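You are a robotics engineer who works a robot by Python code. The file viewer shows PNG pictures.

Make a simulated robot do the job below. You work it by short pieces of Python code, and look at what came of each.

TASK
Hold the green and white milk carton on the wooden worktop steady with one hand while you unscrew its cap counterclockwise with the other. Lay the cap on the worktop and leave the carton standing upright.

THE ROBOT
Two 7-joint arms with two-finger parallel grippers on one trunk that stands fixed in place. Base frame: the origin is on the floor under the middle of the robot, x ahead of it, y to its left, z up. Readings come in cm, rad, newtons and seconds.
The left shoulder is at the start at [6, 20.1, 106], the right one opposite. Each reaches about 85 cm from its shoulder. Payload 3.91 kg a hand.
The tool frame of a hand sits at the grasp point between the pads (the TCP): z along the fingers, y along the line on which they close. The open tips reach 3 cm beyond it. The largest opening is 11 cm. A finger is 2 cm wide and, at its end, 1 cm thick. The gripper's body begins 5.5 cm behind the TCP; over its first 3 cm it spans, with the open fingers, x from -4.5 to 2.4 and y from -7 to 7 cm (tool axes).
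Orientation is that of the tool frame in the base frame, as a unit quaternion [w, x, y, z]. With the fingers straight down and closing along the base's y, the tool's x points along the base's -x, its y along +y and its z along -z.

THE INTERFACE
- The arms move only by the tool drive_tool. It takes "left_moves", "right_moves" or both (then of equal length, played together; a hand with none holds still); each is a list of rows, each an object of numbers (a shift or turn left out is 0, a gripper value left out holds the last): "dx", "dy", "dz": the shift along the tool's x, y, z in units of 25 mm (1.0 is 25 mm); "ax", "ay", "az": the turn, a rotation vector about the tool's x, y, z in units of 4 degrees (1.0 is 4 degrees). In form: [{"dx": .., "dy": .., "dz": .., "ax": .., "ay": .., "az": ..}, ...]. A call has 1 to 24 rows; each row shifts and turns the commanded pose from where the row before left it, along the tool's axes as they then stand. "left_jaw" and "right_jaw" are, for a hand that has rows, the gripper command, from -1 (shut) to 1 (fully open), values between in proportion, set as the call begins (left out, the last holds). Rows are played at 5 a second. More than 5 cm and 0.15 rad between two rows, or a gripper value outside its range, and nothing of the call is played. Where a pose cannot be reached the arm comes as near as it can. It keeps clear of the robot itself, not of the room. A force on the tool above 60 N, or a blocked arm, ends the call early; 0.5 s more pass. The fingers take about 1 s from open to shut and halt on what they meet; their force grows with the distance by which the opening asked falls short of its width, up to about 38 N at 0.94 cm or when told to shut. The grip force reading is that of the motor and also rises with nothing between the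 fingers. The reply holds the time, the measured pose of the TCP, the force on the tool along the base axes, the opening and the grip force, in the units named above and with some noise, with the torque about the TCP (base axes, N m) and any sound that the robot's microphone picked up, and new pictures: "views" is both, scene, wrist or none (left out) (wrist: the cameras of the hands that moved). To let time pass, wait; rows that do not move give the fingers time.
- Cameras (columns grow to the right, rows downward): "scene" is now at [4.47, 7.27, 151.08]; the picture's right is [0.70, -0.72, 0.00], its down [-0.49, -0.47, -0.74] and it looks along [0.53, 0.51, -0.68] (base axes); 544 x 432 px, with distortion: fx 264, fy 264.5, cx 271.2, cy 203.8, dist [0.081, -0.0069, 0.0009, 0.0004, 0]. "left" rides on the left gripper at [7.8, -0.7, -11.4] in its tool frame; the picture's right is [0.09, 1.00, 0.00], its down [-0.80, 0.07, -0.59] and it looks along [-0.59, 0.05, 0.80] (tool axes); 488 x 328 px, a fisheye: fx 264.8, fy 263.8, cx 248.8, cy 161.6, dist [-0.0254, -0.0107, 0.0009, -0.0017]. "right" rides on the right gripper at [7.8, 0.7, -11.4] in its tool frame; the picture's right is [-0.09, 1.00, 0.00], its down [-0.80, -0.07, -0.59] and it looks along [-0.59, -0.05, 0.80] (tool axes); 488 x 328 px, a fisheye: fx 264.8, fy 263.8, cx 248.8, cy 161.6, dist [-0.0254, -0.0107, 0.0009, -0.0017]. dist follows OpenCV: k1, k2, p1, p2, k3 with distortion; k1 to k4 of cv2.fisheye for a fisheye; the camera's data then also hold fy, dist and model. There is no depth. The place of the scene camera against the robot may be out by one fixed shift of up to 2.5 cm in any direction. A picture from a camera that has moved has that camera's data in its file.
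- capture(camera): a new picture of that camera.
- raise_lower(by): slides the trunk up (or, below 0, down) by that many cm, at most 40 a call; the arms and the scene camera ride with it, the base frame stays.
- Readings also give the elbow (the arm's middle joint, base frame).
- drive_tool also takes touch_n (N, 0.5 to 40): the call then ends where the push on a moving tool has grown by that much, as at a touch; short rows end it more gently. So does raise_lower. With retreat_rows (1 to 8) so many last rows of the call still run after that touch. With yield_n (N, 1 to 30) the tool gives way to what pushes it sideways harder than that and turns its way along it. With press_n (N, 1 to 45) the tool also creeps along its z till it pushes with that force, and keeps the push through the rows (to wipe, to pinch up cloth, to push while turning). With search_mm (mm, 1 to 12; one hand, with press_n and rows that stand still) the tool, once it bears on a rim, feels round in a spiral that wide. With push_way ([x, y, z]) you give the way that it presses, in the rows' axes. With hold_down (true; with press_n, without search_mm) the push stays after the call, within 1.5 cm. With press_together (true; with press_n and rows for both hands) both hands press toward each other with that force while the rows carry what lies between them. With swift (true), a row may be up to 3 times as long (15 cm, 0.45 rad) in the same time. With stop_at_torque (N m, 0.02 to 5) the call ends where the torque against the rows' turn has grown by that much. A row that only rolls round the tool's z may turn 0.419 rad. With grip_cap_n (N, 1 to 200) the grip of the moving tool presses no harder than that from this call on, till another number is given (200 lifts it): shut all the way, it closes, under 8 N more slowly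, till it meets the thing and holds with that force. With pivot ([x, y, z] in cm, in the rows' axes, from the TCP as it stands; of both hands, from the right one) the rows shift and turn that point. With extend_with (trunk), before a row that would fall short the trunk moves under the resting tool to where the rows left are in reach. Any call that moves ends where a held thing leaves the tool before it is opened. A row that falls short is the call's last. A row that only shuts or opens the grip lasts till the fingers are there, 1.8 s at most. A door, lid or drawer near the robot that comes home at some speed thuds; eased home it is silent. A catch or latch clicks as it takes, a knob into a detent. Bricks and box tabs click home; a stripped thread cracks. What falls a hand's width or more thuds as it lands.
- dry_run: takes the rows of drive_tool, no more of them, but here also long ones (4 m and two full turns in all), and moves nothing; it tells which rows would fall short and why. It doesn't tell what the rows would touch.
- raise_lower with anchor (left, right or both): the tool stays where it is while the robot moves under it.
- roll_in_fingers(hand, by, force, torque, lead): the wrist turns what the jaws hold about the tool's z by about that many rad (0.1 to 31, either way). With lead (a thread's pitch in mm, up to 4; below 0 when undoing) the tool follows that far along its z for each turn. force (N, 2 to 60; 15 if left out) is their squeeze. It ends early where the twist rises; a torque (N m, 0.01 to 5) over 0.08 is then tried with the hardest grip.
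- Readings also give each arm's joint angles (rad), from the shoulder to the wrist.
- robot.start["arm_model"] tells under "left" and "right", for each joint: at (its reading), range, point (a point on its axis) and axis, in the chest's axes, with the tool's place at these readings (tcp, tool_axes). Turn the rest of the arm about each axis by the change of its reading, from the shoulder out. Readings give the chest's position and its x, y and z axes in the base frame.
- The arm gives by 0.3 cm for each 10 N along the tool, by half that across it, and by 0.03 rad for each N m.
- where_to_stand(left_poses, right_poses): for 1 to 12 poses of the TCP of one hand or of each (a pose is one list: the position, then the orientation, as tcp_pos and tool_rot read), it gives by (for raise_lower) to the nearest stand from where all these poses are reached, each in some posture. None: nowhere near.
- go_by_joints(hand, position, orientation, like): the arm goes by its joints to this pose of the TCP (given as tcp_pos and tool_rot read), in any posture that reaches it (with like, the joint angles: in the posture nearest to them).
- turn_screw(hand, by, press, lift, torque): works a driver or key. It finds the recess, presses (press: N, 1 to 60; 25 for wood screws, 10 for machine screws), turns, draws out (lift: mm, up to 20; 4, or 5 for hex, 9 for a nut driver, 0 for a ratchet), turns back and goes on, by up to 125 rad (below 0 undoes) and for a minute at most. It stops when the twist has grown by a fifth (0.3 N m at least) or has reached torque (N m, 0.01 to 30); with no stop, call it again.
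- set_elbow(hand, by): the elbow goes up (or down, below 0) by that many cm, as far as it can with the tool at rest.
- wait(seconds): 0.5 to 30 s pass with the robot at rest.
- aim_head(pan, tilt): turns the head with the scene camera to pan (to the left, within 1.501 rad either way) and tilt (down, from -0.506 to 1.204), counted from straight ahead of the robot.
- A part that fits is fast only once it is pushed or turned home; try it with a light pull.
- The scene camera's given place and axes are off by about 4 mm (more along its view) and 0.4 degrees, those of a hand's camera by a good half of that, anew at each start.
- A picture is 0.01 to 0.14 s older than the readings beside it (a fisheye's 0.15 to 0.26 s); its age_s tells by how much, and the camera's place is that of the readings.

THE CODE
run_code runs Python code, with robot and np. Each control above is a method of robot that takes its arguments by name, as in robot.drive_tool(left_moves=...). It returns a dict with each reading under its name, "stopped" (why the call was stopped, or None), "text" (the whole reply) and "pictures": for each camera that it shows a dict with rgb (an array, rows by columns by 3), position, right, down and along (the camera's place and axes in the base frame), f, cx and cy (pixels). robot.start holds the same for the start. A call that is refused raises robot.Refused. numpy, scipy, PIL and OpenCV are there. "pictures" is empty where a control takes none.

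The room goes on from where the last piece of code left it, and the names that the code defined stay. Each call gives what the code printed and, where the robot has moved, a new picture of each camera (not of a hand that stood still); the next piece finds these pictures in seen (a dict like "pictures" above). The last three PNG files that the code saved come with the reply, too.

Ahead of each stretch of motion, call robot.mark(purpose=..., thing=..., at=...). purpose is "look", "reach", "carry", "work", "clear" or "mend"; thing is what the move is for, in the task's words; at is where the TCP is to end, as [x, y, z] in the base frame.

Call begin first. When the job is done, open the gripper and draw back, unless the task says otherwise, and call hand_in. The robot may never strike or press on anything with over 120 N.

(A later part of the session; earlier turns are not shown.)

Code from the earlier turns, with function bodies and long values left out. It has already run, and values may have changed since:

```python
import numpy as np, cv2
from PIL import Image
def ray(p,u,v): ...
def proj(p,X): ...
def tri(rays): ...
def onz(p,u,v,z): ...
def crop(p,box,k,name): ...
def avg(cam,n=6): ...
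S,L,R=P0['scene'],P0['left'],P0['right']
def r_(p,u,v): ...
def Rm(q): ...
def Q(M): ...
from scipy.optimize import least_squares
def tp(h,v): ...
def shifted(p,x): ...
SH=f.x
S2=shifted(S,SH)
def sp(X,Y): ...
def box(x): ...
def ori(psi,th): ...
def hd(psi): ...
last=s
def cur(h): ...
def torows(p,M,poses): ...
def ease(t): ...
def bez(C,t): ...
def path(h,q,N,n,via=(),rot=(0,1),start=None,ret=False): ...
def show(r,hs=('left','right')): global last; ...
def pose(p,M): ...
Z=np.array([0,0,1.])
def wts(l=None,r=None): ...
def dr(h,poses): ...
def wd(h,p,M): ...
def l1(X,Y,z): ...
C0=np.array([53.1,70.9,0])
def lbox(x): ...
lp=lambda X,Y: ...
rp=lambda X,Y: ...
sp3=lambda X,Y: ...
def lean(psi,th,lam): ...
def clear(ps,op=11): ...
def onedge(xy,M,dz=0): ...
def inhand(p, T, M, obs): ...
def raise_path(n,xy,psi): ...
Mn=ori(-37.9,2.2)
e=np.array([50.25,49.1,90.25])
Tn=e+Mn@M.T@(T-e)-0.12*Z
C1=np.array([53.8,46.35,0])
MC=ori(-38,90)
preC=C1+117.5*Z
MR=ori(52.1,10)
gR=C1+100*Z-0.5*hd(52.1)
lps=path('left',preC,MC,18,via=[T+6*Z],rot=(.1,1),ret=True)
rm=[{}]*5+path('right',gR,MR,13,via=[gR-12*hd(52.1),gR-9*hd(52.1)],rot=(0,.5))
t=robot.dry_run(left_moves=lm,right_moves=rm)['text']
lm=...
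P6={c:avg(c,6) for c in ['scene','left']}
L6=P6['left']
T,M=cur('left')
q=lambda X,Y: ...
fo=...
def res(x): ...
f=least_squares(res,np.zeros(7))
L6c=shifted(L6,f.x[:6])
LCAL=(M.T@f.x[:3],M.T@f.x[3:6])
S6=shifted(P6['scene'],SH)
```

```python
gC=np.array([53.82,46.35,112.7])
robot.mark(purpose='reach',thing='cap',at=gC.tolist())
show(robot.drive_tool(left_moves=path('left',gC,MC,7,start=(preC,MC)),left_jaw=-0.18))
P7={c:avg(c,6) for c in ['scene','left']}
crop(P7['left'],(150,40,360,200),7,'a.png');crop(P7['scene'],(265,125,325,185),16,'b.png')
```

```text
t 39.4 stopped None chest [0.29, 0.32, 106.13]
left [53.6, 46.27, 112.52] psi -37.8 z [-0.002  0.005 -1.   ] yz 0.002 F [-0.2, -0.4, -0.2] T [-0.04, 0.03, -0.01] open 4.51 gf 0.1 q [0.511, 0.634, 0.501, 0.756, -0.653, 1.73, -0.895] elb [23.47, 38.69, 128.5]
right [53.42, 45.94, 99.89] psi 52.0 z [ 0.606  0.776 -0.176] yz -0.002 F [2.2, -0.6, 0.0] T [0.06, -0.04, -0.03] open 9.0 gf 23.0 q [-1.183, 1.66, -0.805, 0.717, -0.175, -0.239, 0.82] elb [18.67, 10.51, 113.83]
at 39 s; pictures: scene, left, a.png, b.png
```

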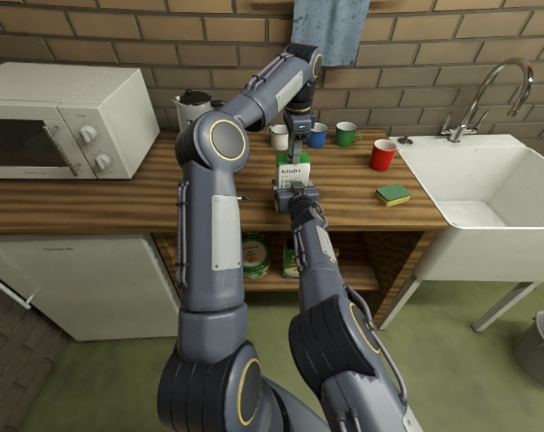

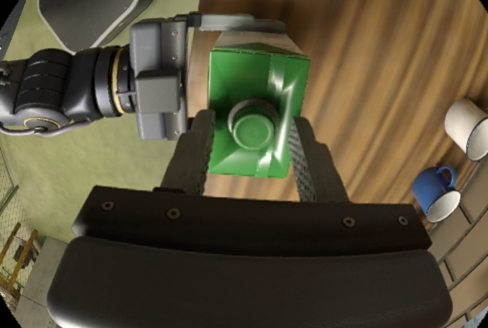

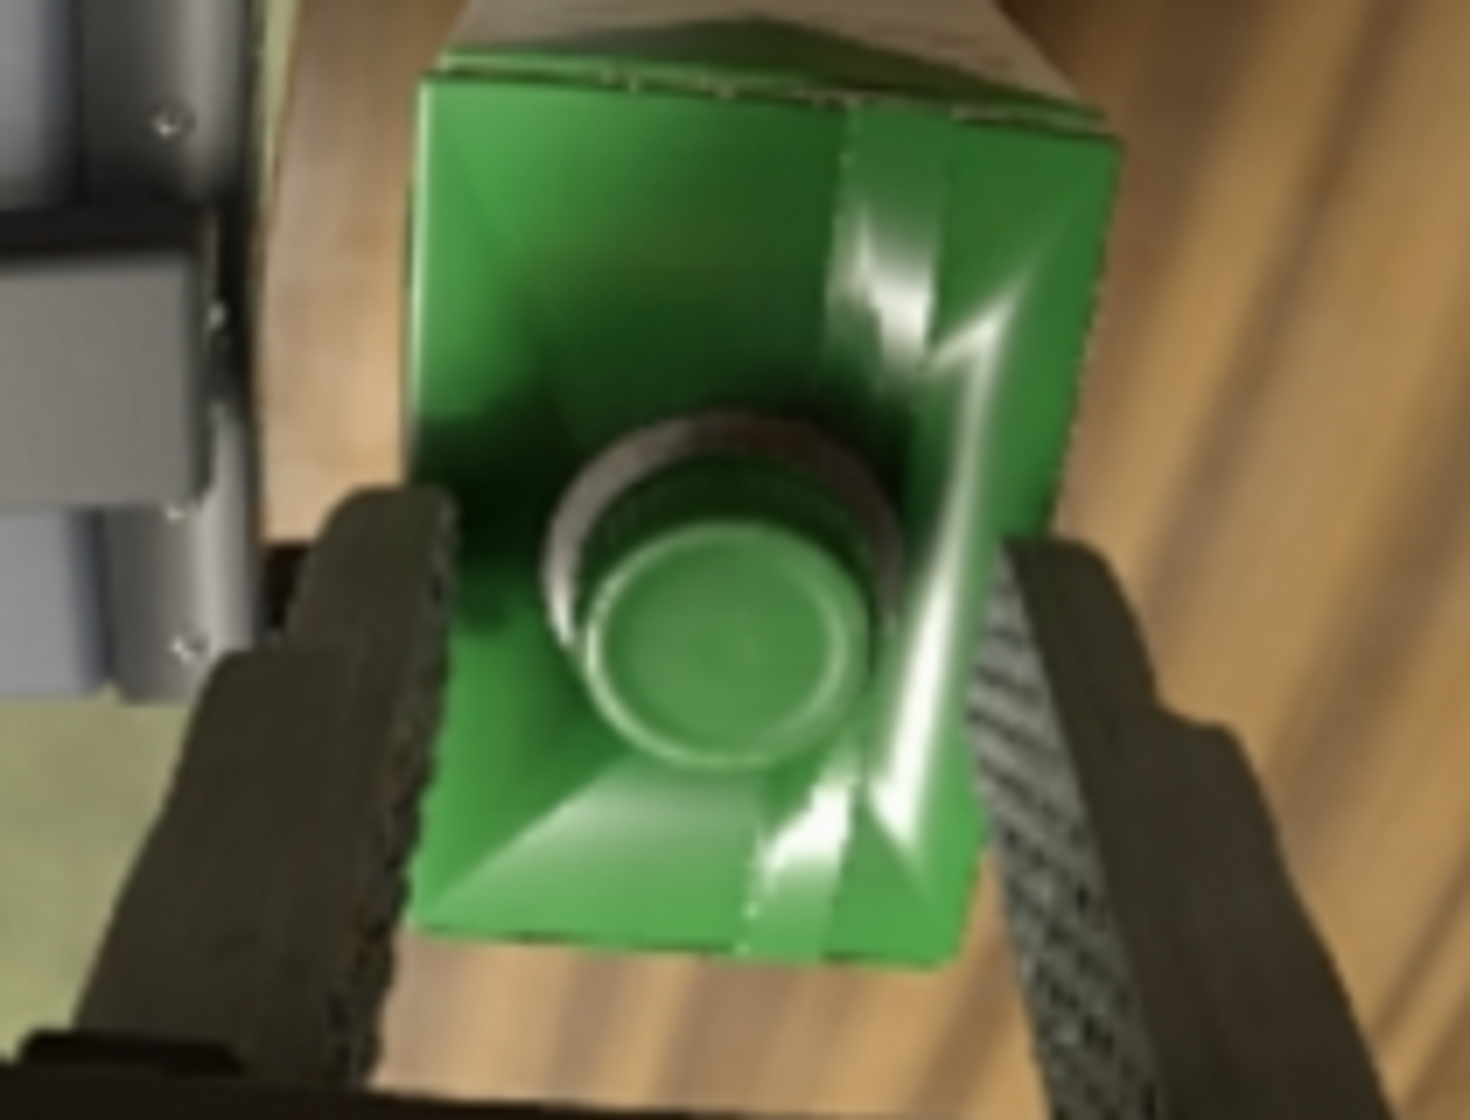

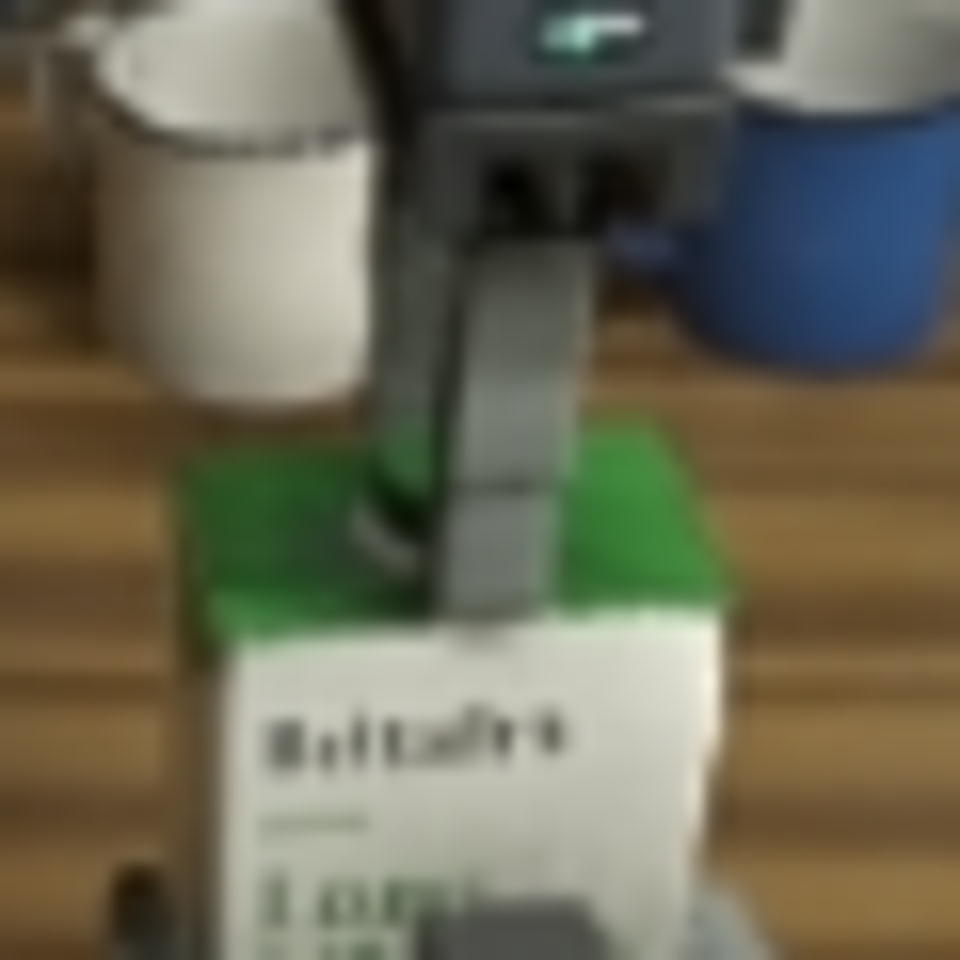

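```python
T,M=cur('left');q7=lambda X,Y:np.array((150+X/7,40+Y/7))
L7=P7['left'];L7c=shifted(L7,np.r_[M@LCAL[0],M@LCAL[1]])
print(L7['position'],L6['position'],T)
for nm,p,p6 in[('raw',L7,L6),('cal',L7c,L6c)]:
    print(nm,[((proj(p,T+M@np.array(v))[0]+.5-[150,40])*7).round() for v in[(1,-2.26,3),(-1,-2.26,3),(1,2.26,3),(-1,2.26,3),(0,0,3),(0,0,1.85)]])
    X,e=tri([r_(p,*q7(724,646)),r_(p6,*q(724,570))]);print(' cap top',X,e,M.T@(X-T))
    cs=[tri([r_(p,*q7(*a)),r_(p6,*q(*b))])[0] for a,b in zip([(420,72),(1125,138),(400,930),(950,972)],[(487,125),(1032,172),(458,838),(918,878)])]
    print(' corners',np.array(cs),np.mean(cs,0))
    for z in[110.5,110.8]: print(z,M.T@(onz(p,*(q7(724,646)-.5),z)-T))
S7=shifted(P7['scene'],SH)
print('scene tips',[((proj(S7,T+M@np.array(v))[0]+.5-[265,125])*16).round() for v in[(1,-3.26,3),(-1,-3.26,3),(4.5,-2.95,3.4),(-4.5,-2.95,3.4),(4.5,2.95,3.4),(-4.5,2.95,3.4)]])
```

```text
[ 47.03  50.35 124.19] [ 47.22  50.34 129.12] [ 53.6   46.27 112.52]
raw [array([455., 463.]), array([450., 659.]), array([972., 504.]), array([937., 696.]), array([705., 581.]), array([706., 645.])]
 cap top [ 54.643  45.935 108.814] [0.08083400711267341, 0.08083400711267792] [-1.048  0.365  3.702]
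 corners [[ 48.695  46.528 107.668]
 [ 52.911  51.639 106.493]
 [ 56.285  40.622 107.879]
 [ 60.655  45.384 107.267]] [ 54.636  46.043 107.327]
110.5 [-0.09   0.169  2.02 ]
110.8 [0.082 0.148 1.721]
cal [array([486., 492.]), array([480., 686.]), array([998., 533.]), array([962., 722.]), array([734., 609.]), array([736., 675.])]
 cap top [ 54.247  45.877 108.838] [0.07889637565309161, 0.07889637565309014] [-0.77   0.077  3.679]
 corners [[ 48.309  46.475 107.685]
 [ 52.512  51.571 106.558]
 [ 55.885  40.563 107.889]
 [ 60.251  45.316 107.279]] [ 54.239  45.981 107.353]
110.5 [ 0.173 -0.113  2.021]
110.8 [ 0.344 -0.134  1.721]
scene tips [array([427., 625.]), array([543., 616.]), array([218., 649.]), array([737., 611.]), array([165., 460.]), array([655., 427.])]
at 39 s; pictures: none, as the robot has not moved
```

```python
robot.mark(purpose='reach',thing='cap',at=[53.65,46.3,112.7])
show(robot.drive_tool(left_moves=[{'dz':-0.08},{},{},{}],left_jaw=-1));print(last['text'])
```

```text
t 40.3 stopped None chest [0.29, 0.33, 106.13]
left [53.76, 46.32, 112.69] psi -37.7 z [-0.005  0.004 -1.   ] yz -0.000 F [-0.1, 0.9, 0.2] T [0.03, 0.01, 0.04] open 2.57 gf 37.9 q [0.504, 0.639, 0.499, 0.735, -0.654, 1.745, -0.901] elb [23.7, 38.32, 128.46]
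right [53.41, 45.95, 99.89] psi 52.2 z [ 0.603  0.778 -0.175] yz -0.002 F [2.2, -1.0, -0.4] T [0.03, -0.01, 0.0] open 9.0 gf 23.0 q [-1.183, 1.658, -0.801, 0.717, -0.178, -0.239, 0.82] elb [18.67, 10.51, 113.83]
clock: 40.3
left_tcp_pos: [53.76, 46.32, 112.69]
left_tool_rot: [-0.003, 0.323, 0.946, 0.001]
left_wrist_force: [-0.1, 0.9, 0.2]
left_mean force: [0.3, 1.01, 0.09]
left_wrist_torque: [0.03, 0.01, 0.04]
left_opening: 2.57
left_grasp_force: 37.9
left_joint angles: [0.504, 0.639, 0.499, 0.735, -0.654, 1.745, -0.901]
left_elbow: [23.7, 38.32, 128.46]
right_tcp_pos: [53.41, 45.95, 99.89]
right_tool_rot: [0.577, -0.338, 0.688, 0.282]
right_wrist_force: [2.2, -1.0, -0.4]
right_mean force: [0.59, -0.7, 0.22]
right_wrist_torque: [0.03, -0.01, 0.0]
right_opening: 9.0
right_grasp_force: 23.0
right_joint angles: [-1.183, 1.658, -0.801, 0.717, -0.178, -0.239, 0.82]
right_elbow: [18.67, 10.51, 113.83]
left joints allow a turn about the tool's z of: [2.094, -4.014]
trunk travel left (down, up): [-50.4, 8.6]
chest position: [0.29, 0.33, 106.13]
chest axes: [[1.0, 0.0, -0.0024], [-0.0001, 1.0, -0.0025], [0.0024, 0.0025, 1.0]]
head pan, tilt: [0.77, 0.742]
at 40 s; pictures: scene, left
```

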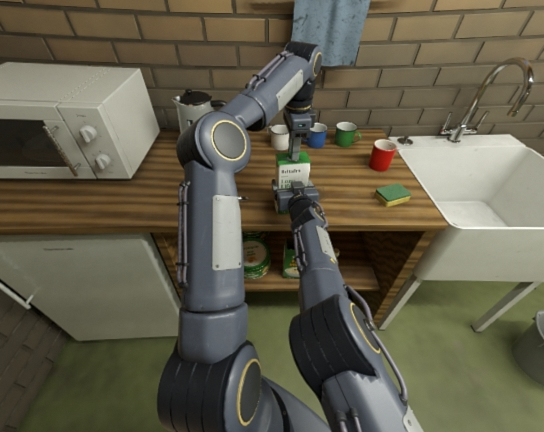

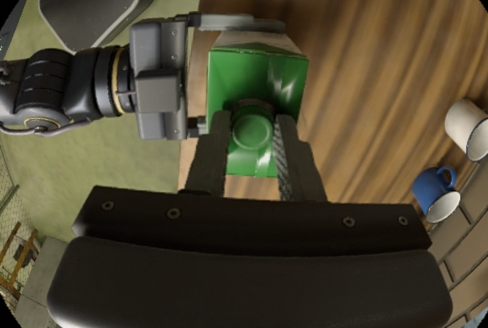

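```python
robot.mark(purpose='work',thing='cap',at=[53.76,46.32,113.2])
w=np.array([.3,.5,.7,.9]+[1]*10+[.8,.5,.25]);w=w/w.sum()*3.6
rows=[{'az':-float(np.degrees(a))/4,'dz':-float(a/(2*np.pi)*0.3/2.5)} for a in w]
show(robot.drive_tool(left_moves=rows,stop_at_torque=1.0));print(last['text'][-420:])
P8={c:avg(c,4) for c in ['scene','left']}
crop(P8['left'],(150,40,360,200),6,'a.png');crop(P8['scene'],(255,110,335,220),10,'b.png')
```

```text
t 44.4 stopped None chest [0.26, 0.32, 106.08]
left [53.65, 46.07, 113.2] psi 168.6 z [ 0.003  0.01  -1.   ] yz -0.010 F [-0.1, 2.0, 2.6] T [0.13, -0.14, 0.02] open 2.57 gf 37.7 q [0.284, 0.599, -0.031, 0.747, -0.326, 1.67, 2.58] elb [24.33, 34.57, 130.38]
right [53.41, 45.92, 99.9] psi 52.0 z [ 0.606  0.777 -0.173] yz -0.000 F [1.4, -0.7, -0.1] T [0.13, -0.05, 0.05] open 9.0 gf 22.7 q [-1.187, 1.663, -0.813, 0.719, -0.159, -0.243, 0.819] elb [18.31, 10.33, 113.73]
13, -0.05, 0.05]
right_opening: 9.0
right_grasp_force: 22.7
right_joint angles: [-1.187, 1.663, -0.813, 0.719, -0.159, -0.243, 0.819]
right_elbow: [18.31, 10.33, 113.73]
left joints allow a turn about the tool's z of: [5.76, -0.524]
trunk travel left (down, up): [-50.4, 8.6]
chest position: [0.26, 0.32, 106.08]
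chest axes: [[1.0, 0.0, -0.0021], [0.0, 1.0, -0.0023], [0.0021, 0.0023, 1.0]]
head pan, tilt: [0.77, 0.742]
at 44 s; pictures: scene, left, a.png, b.png
```

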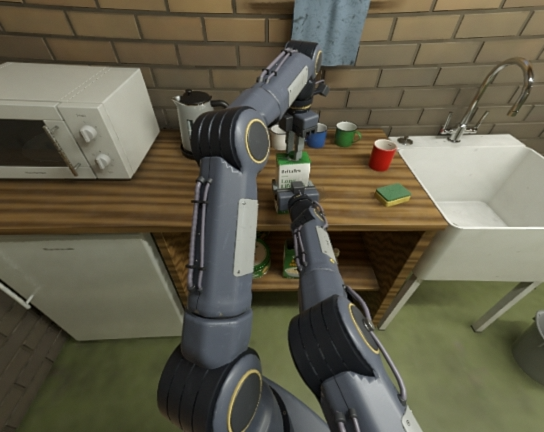

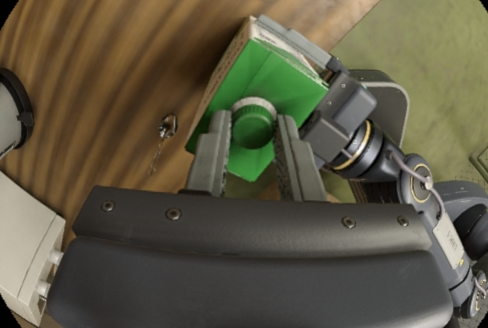

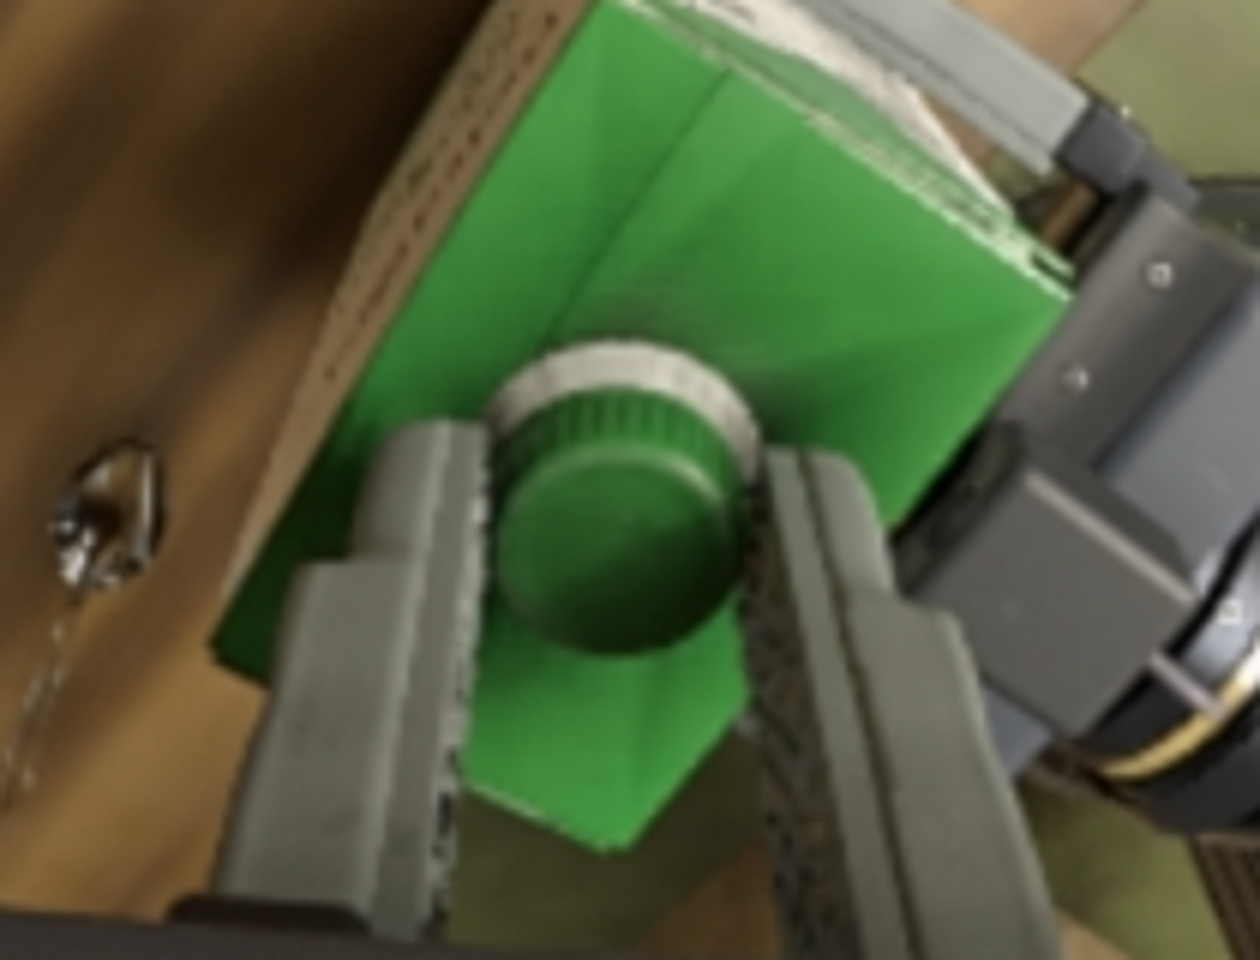

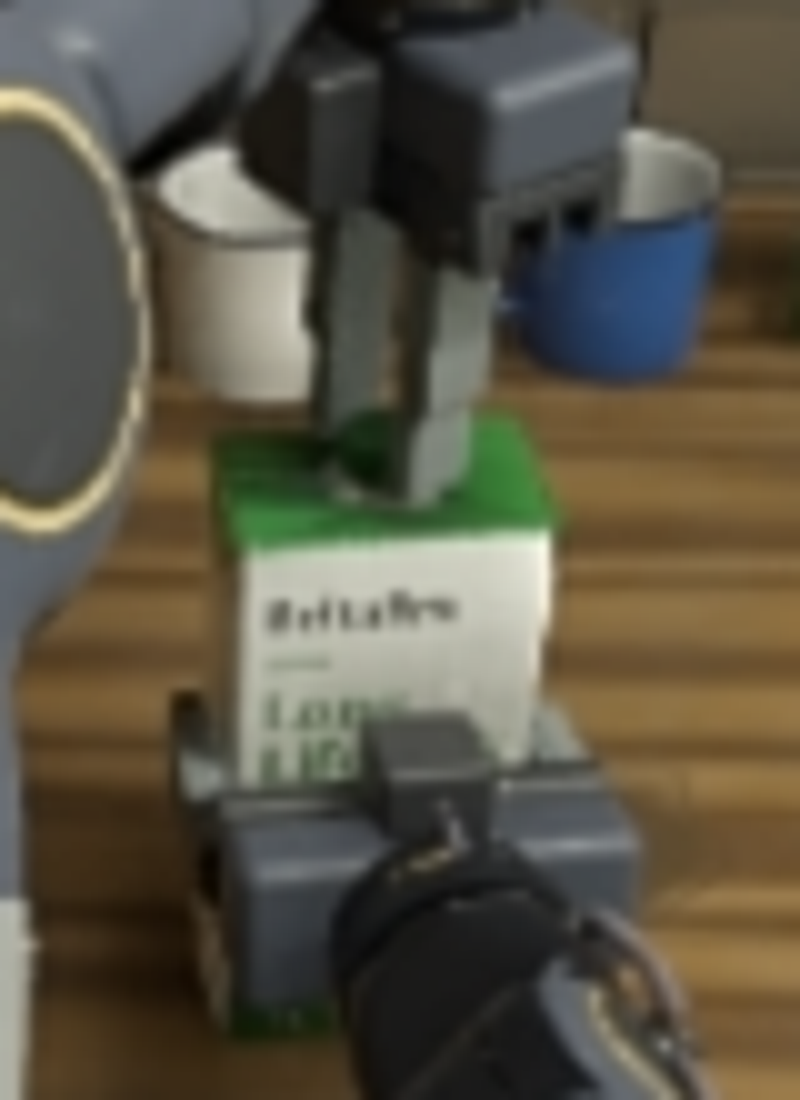

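```python
robot.mark(purpose='work',thing='cap',at=[53.7,46.2,113.8])
show(robot.roll_in_fingers(hand='left',by=-10,force=25,lead=-3));print(last['text'][-600:])
P9={c:avg(c,4) for c in ['scene','left']}
crop(P9['left'],(150,40,360,200),6,'a.png');crop(P9['scene'],(255,110,335,220),10,'b.png')
```

```text
t 54.9 stopped it has come off its thread and is still held chest [0.29, 0.33, 106.08]
left [53.6, 46.31, 113.68] psi 178.3 z [ 0.     0.002 -1.   ] yz -0.002 F [-0.1, -0.5, 0.2] T [0.0, 0.01, 0.02] open 2.67 gf 22.4 q [0.204, 0.613, -0.222, 0.712, -0.204, 1.689, 2.695] elb [25.16, 33.31, 130.29]
right [53.44, 45.96, 99.94] psi 51.9 z [ 0.608  0.774 -0.175] yz -0.003 F [0.8, -0.2, 0.0] T [-0.04, -0.02, 0.01] open 9.0 gf 22.8 q [-1.185, 1.66, -0.806, 0.716, -0.169, -0.234, 0.819] elb [18.59, 10.06, 113.82]
3.31, 130.29]
right_tcp_pos: [53.44, 45.96, 99.94]
right_tool_rot: [0.578, -0.336, 0.689, 0.28]
right_wrist_force: [0.8, -0.2, 0.0]
right_wrist_torque: [-0.04, -0.02, 0.01]
right_opening: 9.0
right_grasp_force: 22.8
right_joint angles: [-1.185, 1.66, -0.806, 0.716, -0.169, -0.234, 0.819]
right_elbow: [18.59, 10.06, 113.82]
trunk travel left (down, up): [-50.4, 8.6]
chest position: [0.29, 0.33, 106.08]
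chest axes: [[1.0, 0.0, -0.0024], [0.0, 1.0, -0.0024], [0.0024, 0.0024, 1.0]]
head pan, tilt: [0.77, 0.742]
fingers rolled: -3.316
strokes: 2
stopped: it has come off its thread and is still held
at 55 s; pictures: scene, left, a.png, b.png
```

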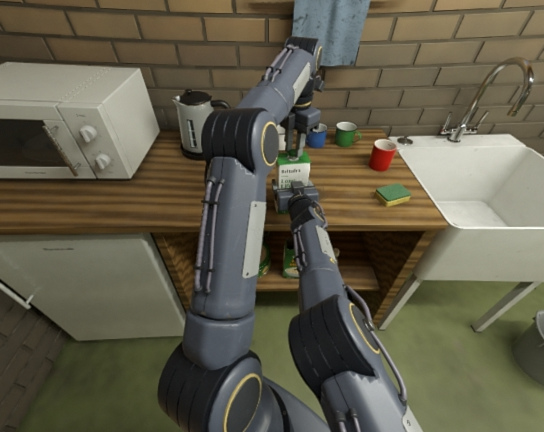

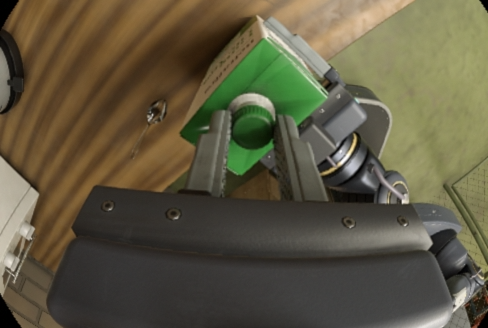

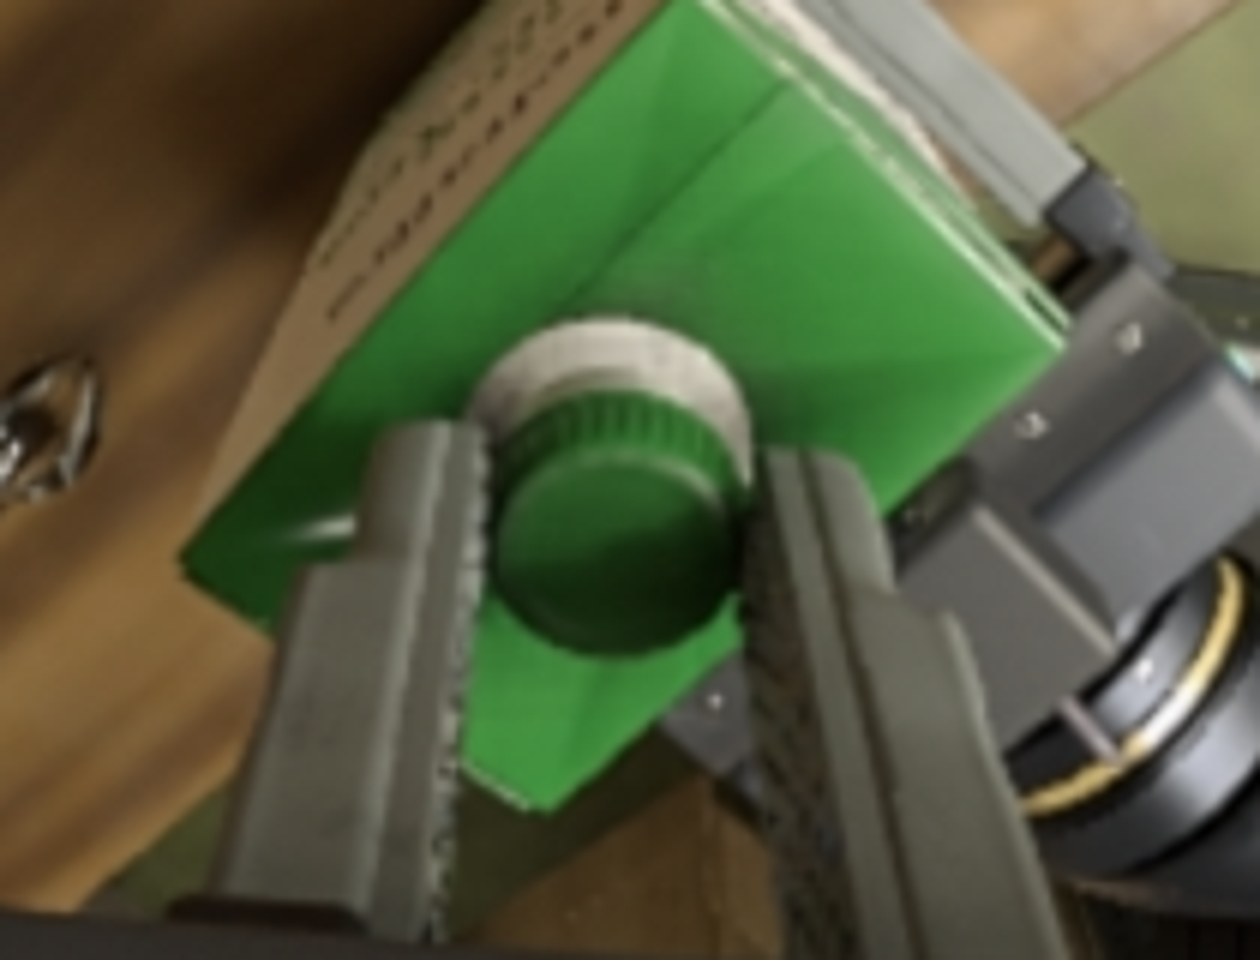

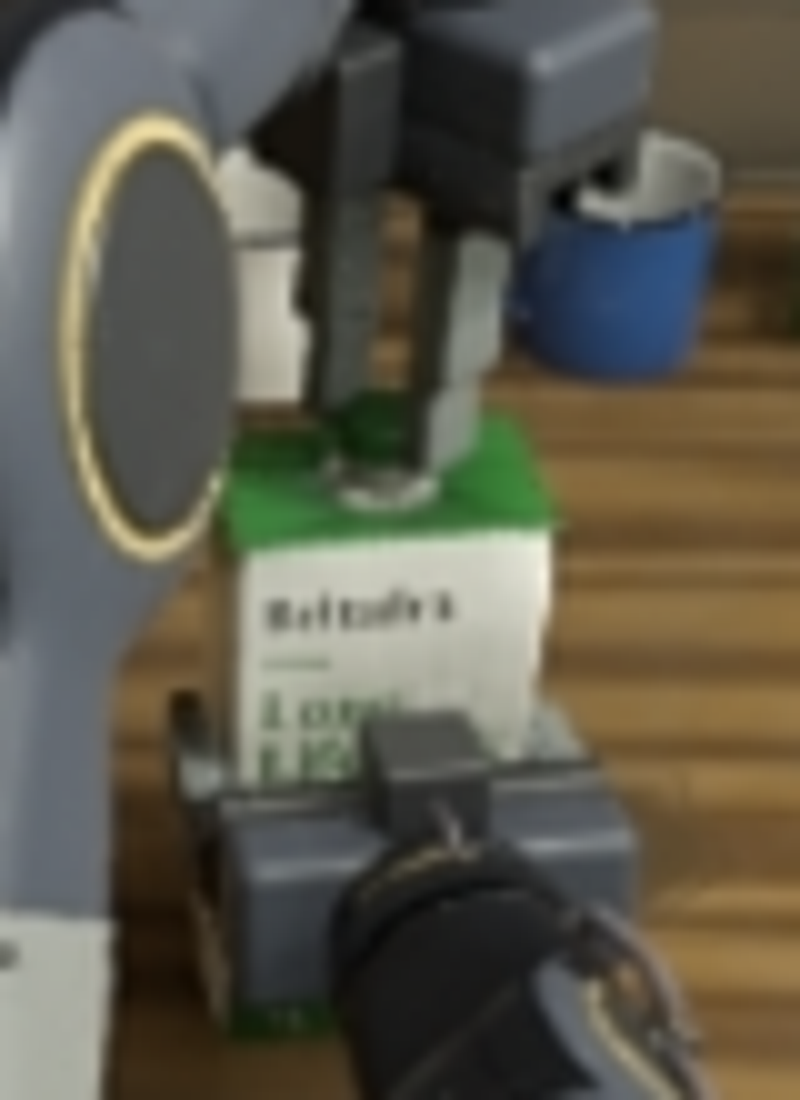

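```python
T,M=cur('left');e=np.array([40.2,57.0,94.2]);ME=ori(50,90)
ps=path('left',e,ME,24,via=[T+3*Z,T+4*Z,T+5*Z,e+25*Z,e+22*Z,e+12*Z],rot=(.05,.98),ret=True)
def hand_pts(op):
    return np.array([[x,sy*y,z] for x in(-1,1) for sy in(-1,1) for y in(op/2,op/2+1.3) for z in(3,1.5,0,-1.5,-3,-5)]+[[x,y,z] for x in(-4.5,2.4) for y in np.linspace(-7,7,15) for z in(-5.5,-8.5,-11)]+[[x,y,z] for x in(6,10.3) for y in(-2.5,1.5) for z in(-10,-14)])
def cclear(ps,op,c=None,psi=52):
    c=C1 if c is None else c;out=[]
    for p,N in ps:
        P=hand_pts(op)@N.T+p-(c+100.5*Z)
        qq=np.abs(np.stack([P@hd(psi-90),P@hd(psi),P[:,2]],1))-[4.55,3.05,10.2]
        out.append(round(float(np.linalg.norm(np.maximum(qq,0),axis=1).min()),1))
    return out
print(np.array([p-T for p,_ in ps[:9]]));print(cclear(ps,2.7))
lm=torows(T,M,ps);print(max(np.linalg.norm([r['ax'],r['ay'],r['az']]) for r in lm)*np.radians(4))
print(robot.dry_run(left_moves=lm)['text'])
im=cv2.resize(P9['left']['rgb'],None,fx=2,fy=2);im2=cv2.resize(S['rgb'],None,fx=2,fy=2)
for I,p in[(im,P9['left']),(im2,S2)]:
    for a in range(0,360,30): cv2.circle(I,tuple(int(v) for v in (proj(p,np.array([40.2,57,90.3])+1.4*hd(a))[0]+.5)*2),1,(255,0,0),-1)
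Image.fromarray(im).save('a.png');Image.fromarray(im2[200:560,300:800]).resize((1000,720)).save('b.png')
```

```text
[[-0.     0.     0.194]
 [-0.001  0.001  0.754]
 [-0.028  0.023  1.645]
 [-0.323  0.257  2.759]
 [-1.26   1.005  3.551]
 [-2.548  2.033  3.908]
 [-4.023  3.209  3.988]
 [-5.623  4.486  3.815]
 [-7.293  5.818  3.344]]
[0.2, 0.7, 1.6, 2.7, 3.5, 3.9, 4.0, 4.0, 5.1, 6.2, 7.3, 8.5, 8.1, 6.6, 5.6, 5.4, 5.3, 5.3, 5.4, 5.5, 5.6, 5.7, 5.7, 5.7]
0.1503414213985411
every row is in reach
at 55 s; pictures: scene, a.png, b.png
```

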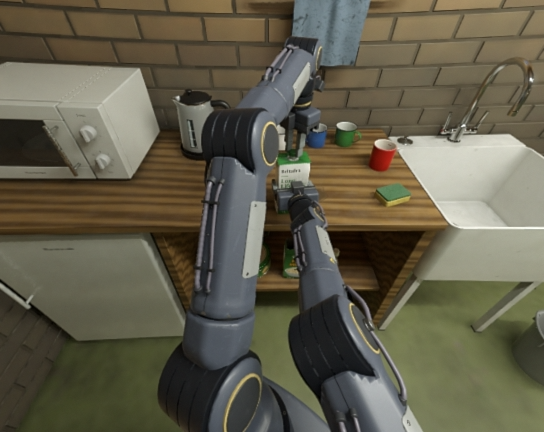

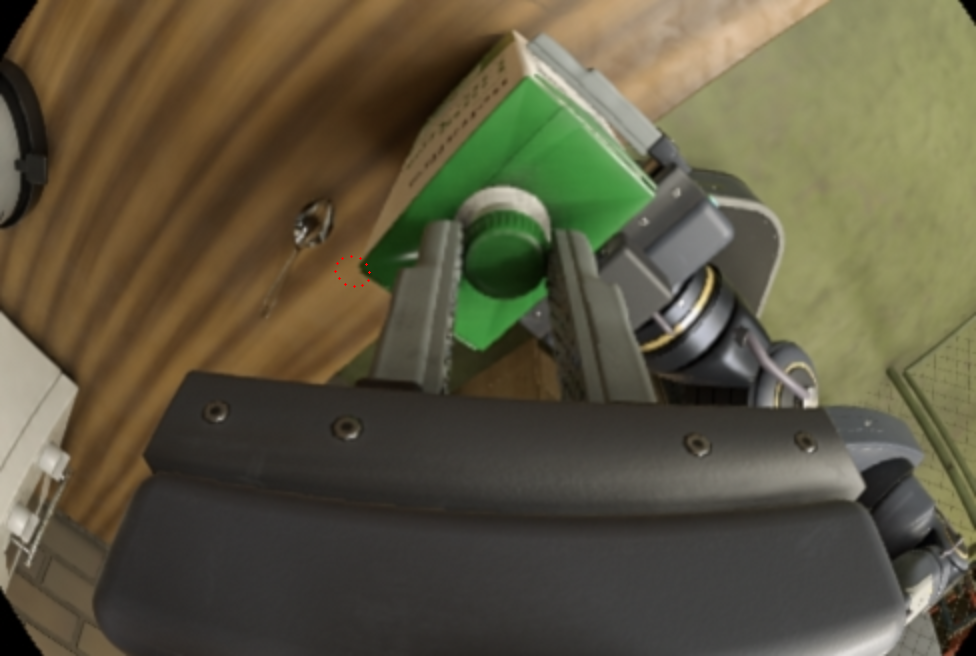

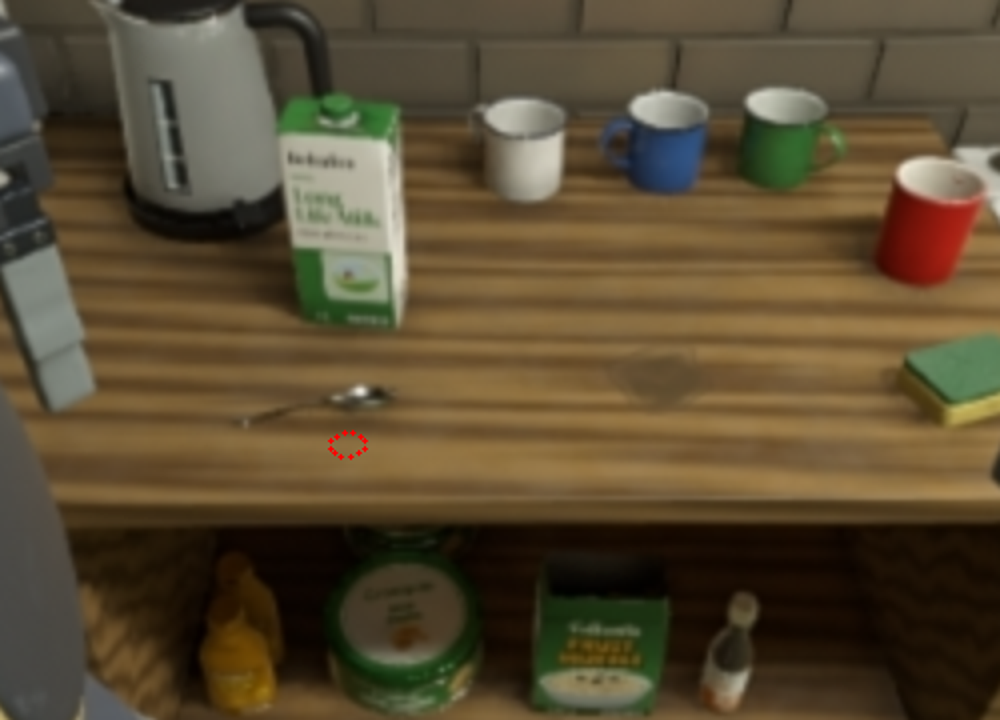

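```python
lm=path('left',e,ME,24,via=[T+3*Z,T+4*Z,T+5*Z,e+25*Z,e+22*Z,e+12*Z],rot=(.04,1))
robot.mark(purpose='carry',thing='cap',at=[40.2,57,93.4])
show(robot.drive_tool(left_moves=lm))
if not last['stopped']:
    show(robot.drive_tool(left_moves=[{'dz':0.07}]*9,touch_n=2.5),['left'])
P10={c:avg(c,4) for c in ['scene','left']}
crop(P10['left'],(150,40,360,200),5,'a.png');crop(P10['scene'],(215,110,335,240),8,'b.png')
```

```text
t 60.2 stopped None chest [0.24, 0.34, 105.9]
left [40.37, 57.05, 94.25] psi 50.3 z [ 0.001 -0.002 -1.   ] yz -0.002 F [0.3, -0.1, -0.3] T [-0.01, 0.01, 0.0] open 2.62 gf 36.9 q [0.775, 0.503, 0.049, 1.346, -0.318, 1.07, 0.264] elb [17.42, 41.15, 129.84]
right [53.42, 45.95, 99.94] psi 51.9 z [ 0.608  0.774 -0.175] yz -0.003 F [0.9, 1.6, -0.2] T [-0.08, -0.03, 0.04] open 9.0 gf 22.4 q [-1.183, 1.66, -0.805, 0.717, -0.173, -0.234, 0.819] elb [18.66, 10.34, 113.88]
t 62.3 stopped stopped in row 8 (left hand): the force on the tool changed by as much as was asked; the commanded pose now lies on the row's line, as far along as the tool got chest [0.23, 0.32, 105.9]
left [40.25, 56.95, 93.29] psi 50.3 z [ 0.001 -0.002 -1.   ] yz -0.002 F [-0.2, -0.4, 0.3] T [-0.04, -0.03, 0.02] open 2.62 gf 37.0 q [0.778, 0.517, 0.045, 1.358, -0.319, 1.044, 0.265] elb [17.9, 41.1, 129.76]
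at 62 s; pictures: scene, left, a.png, b.png
```

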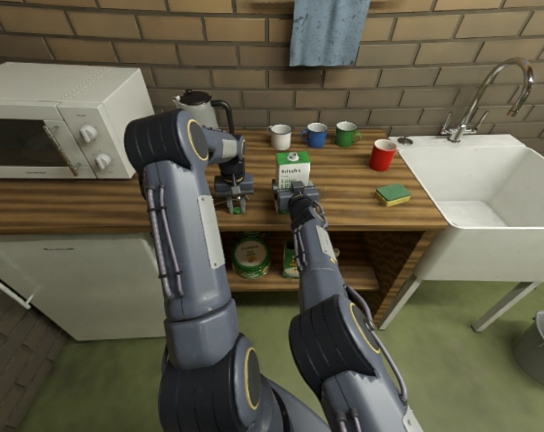

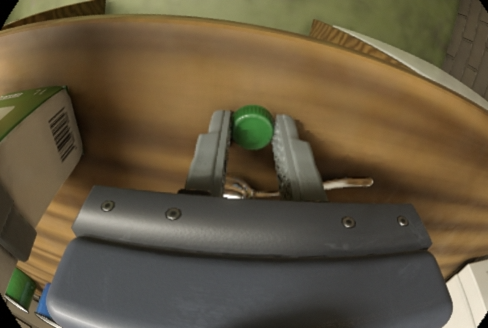

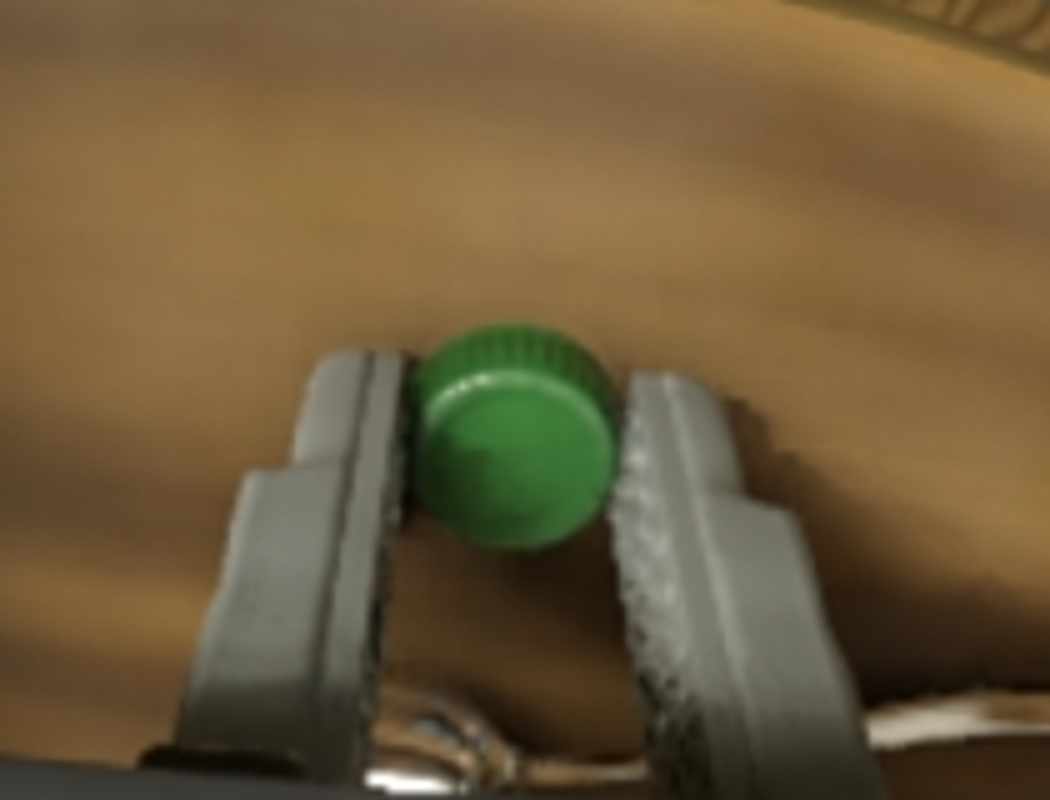

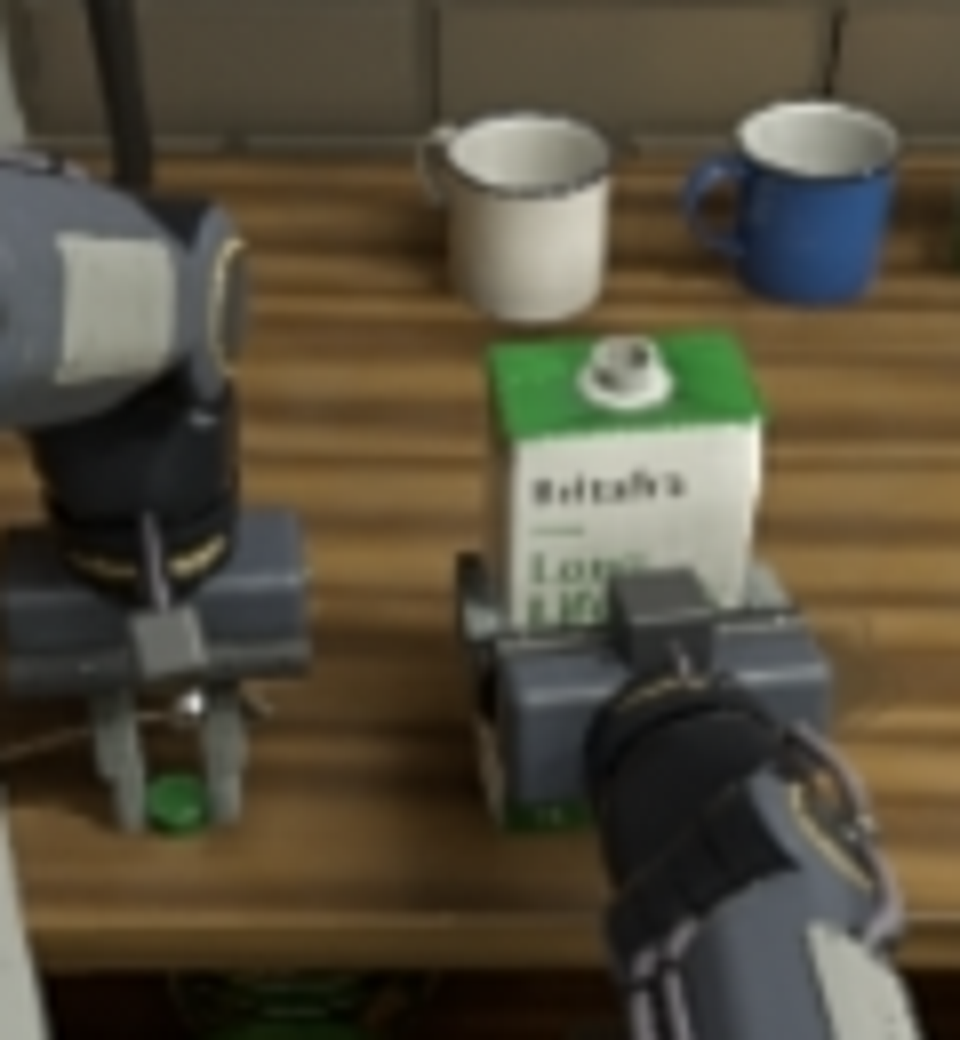

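```python
fw,rt=hd(52),hd(-38)
cf=lambda r,f,z:C1+r*rt+f*fw+z*Z
MF=ori(52,25);preF=cf(0,-8.5,103.5);gF=cf(0,-0.8,102.5)
def planB():
    T,M=cur('left');TR,_=cur('right')
    lps=path('left',preF,MF,24,via=[T+7*Z,cf(-18,-2,106),cf(-18,-13,105),cf(-6,-14,104),cf(0,-12,104)],rot=(.1,.9),ret=True)
    rps=path('right',np.array([52,2,102.]),ori(25,15),16,via=[TR-13*fw,TR-20*fw],rot=(.3,1),ret=True)
    return lps,rps+[rps[-1]]*8
lps,rps=planB()
print(cclear(lps,11));print(cclear(rps,11));print(np.array([p for p,_ in lps[:7]]))
def seg(p,N): return np.vstack([hand_pts(11),[[0,0,-z] for z in(14,17,20.5)]])@N.T+p
print([round(float(np.linalg.norm(seg(*a)[:,None]-seg(*b)[None],axis=2).min()),1) for a,b in zip(lps,rps)])
print(robot.dry_run(left_moves=torows(*cur('left'),lps),right_moves=torows(*cur('right'),rps))['text'])
MB=ori(37.3,25);gB=C0+103.3*Z-0.8*hd(37.3)
l2=lps[1::2]+[(gF,MF)]+path('left',gB,MB,8,start=(gF,MF),ret=True);r2=rps[1::2]+[rps[-1]]*9
print(robot.dry_run(left_moves=torows(*cur('left'),l2),right_moves=torows(*cur('right'),r2))['text'])
```

```text
[5.7, 5.7, 5.7, 5.7, 5.6, 5.7, 5.7, 5.5, 5.2, 4.6, 4.2, 3.9, 4.2, 4.9, 5.4, 5.7, 5.7, 5.4, 5.0, 4.3, 3.7, 3.1, 2.6, 2.5]
[0.9, 0.9, 0.9, 1.9, 5.2, 8.9, 12.3, 15.4, 18.0, 20.5, 23.2, 25.8, 28.2, 30.1, 31.4, 31.8, 31.8, 31.8, 31.8, 31.8, 31.8, 31.8, 31.8, 31.8]
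[[40.25  56.95  93.454]
 [40.243 56.946 93.928]
 [40.216 56.927 94.684]
 [40.143 56.868 95.689]
 [39.991 56.727 96.905]
 [39.72  56.434 98.279]
 [39.305 55.891 99.725]]
[3.4, 3.5, 3.6, 4.2, 6.9, 10.3, 13.8, 17.0, 19.9, 22.3, 24.3, 25.2, 25.6, 25.4, 24.5, 23.1, 21.5, 20.1, 18.9, 18.2, 17.9, 17.9, 18.1, 18.2]
every row is in reach
every row is in reach
at 62 s; pictures: scene
```

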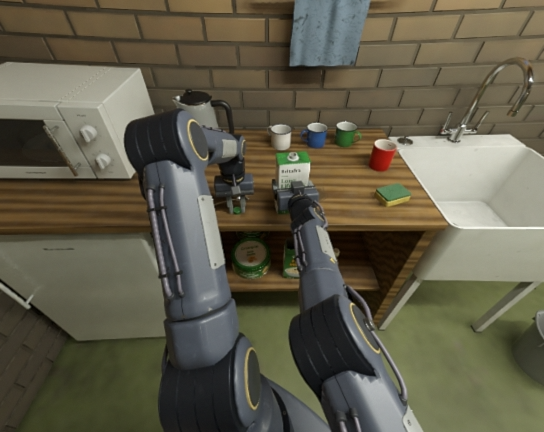

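```python
robot.mark(purpose='clear',thing='cap and milk carton',at=cur('left')[0].tolist())
show(robot.drive_tool(left_moves=[{}],right_moves=[{}],left_jaw=-0.15,right_jaw=1))
lps,_=planB();TR,_=cur('right')
rps=path('right',np.array([52,2,102.]),ori(25,15),19,via=[TR-10*fw,TR-15*fw,TR-21*fw],rot=(.3,1),ret=True);rps+=[rps[-1]]*5
lm,rm=torows(*cur('left'),lps),torows(*cur('right'),rps)
t=robot.dry_run(left_moves=lm,right_moves=rm)['text'];print(t,cclear(rps,11)[:7],min(float(np.linalg.norm(seg(*a)[:,None]-seg(*b)[None],axis=2).min()) for a,b in zip(lps,rps)))
if t.startswith('every') and last['right_opening']>10.7 and last['left_opening']>4:
    robot.mark(purpose='reach',thing='milk carton',at=gF.tolist())
    show(robot.drive_tool(left_moves=lm,right_moves=rm,left_jaw=1))
    P11={c:avg(c,4) for c in ['scene','left']}
    crop(P11['left'],(0,0,488,328),3,'a.png')
```

```text
t 63.0 stopped None chest [0.21, 0.31, 105.9]
left [40.38, 56.93, 93.34] psi 50.3 z [-0.001 -0.003 -1.   ] yz -0.001 F [-1.0, -0.6, 0.1] T [0.03, -0.01, 0.04] open 4.69 gf 0.0 q [0.777, 0.517, 0.044, 1.358, -0.319, 1.045, 0.267] elb [17.9, 41.1, 129.76]
right [53.35, 45.99, 100.0] psi 52.1 z [ 0.605  0.776 -0.178] yz -0.001 F [0.1, 0.0, -0.8] T [0.03, 0.01, 0.03] open 10.99 gf 0.0 q [-1.183, 1.658, -0.801, 0.716, -0.176, -0.232, 0.819] elb [18.61, 10.14, 113.99]
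every row is in reach [0.8, 0.8, 0.8, 0.8, 2.7, 5.7, 8.9] 3.249290799475377
t 68.1 stopped None chest [0.11, 0.17, 105.83]
left [48.31, 39.67, 103.45] psi 51.7 z [ 0.565  0.712 -0.416] yz -0.004 F [0.2, -0.3, -0.3] T [-0.02, -0.01, -0.01] open 10.97 gf 0.1 q [0.316, 0.354, 0.279, 2.131, -2.072, 1.126, 2.293] elb [16.94, 34.72, 134.86]
right [51.86, 1.96, 101.82] psi 25.0 z [ 0.876  0.408 -0.257] yz 0.001 F [0.2, -0.8, -0.9] T [0.0, 0.03, 0.04] open 10.99 gf 0.0 q [-1.318, 1.155, -1.129, 2.152, -0.216, -0.913, 0.784] elb [13.63, 3.25, 128.91]
at 68 s; pictures: scene, right, left, a.png
```

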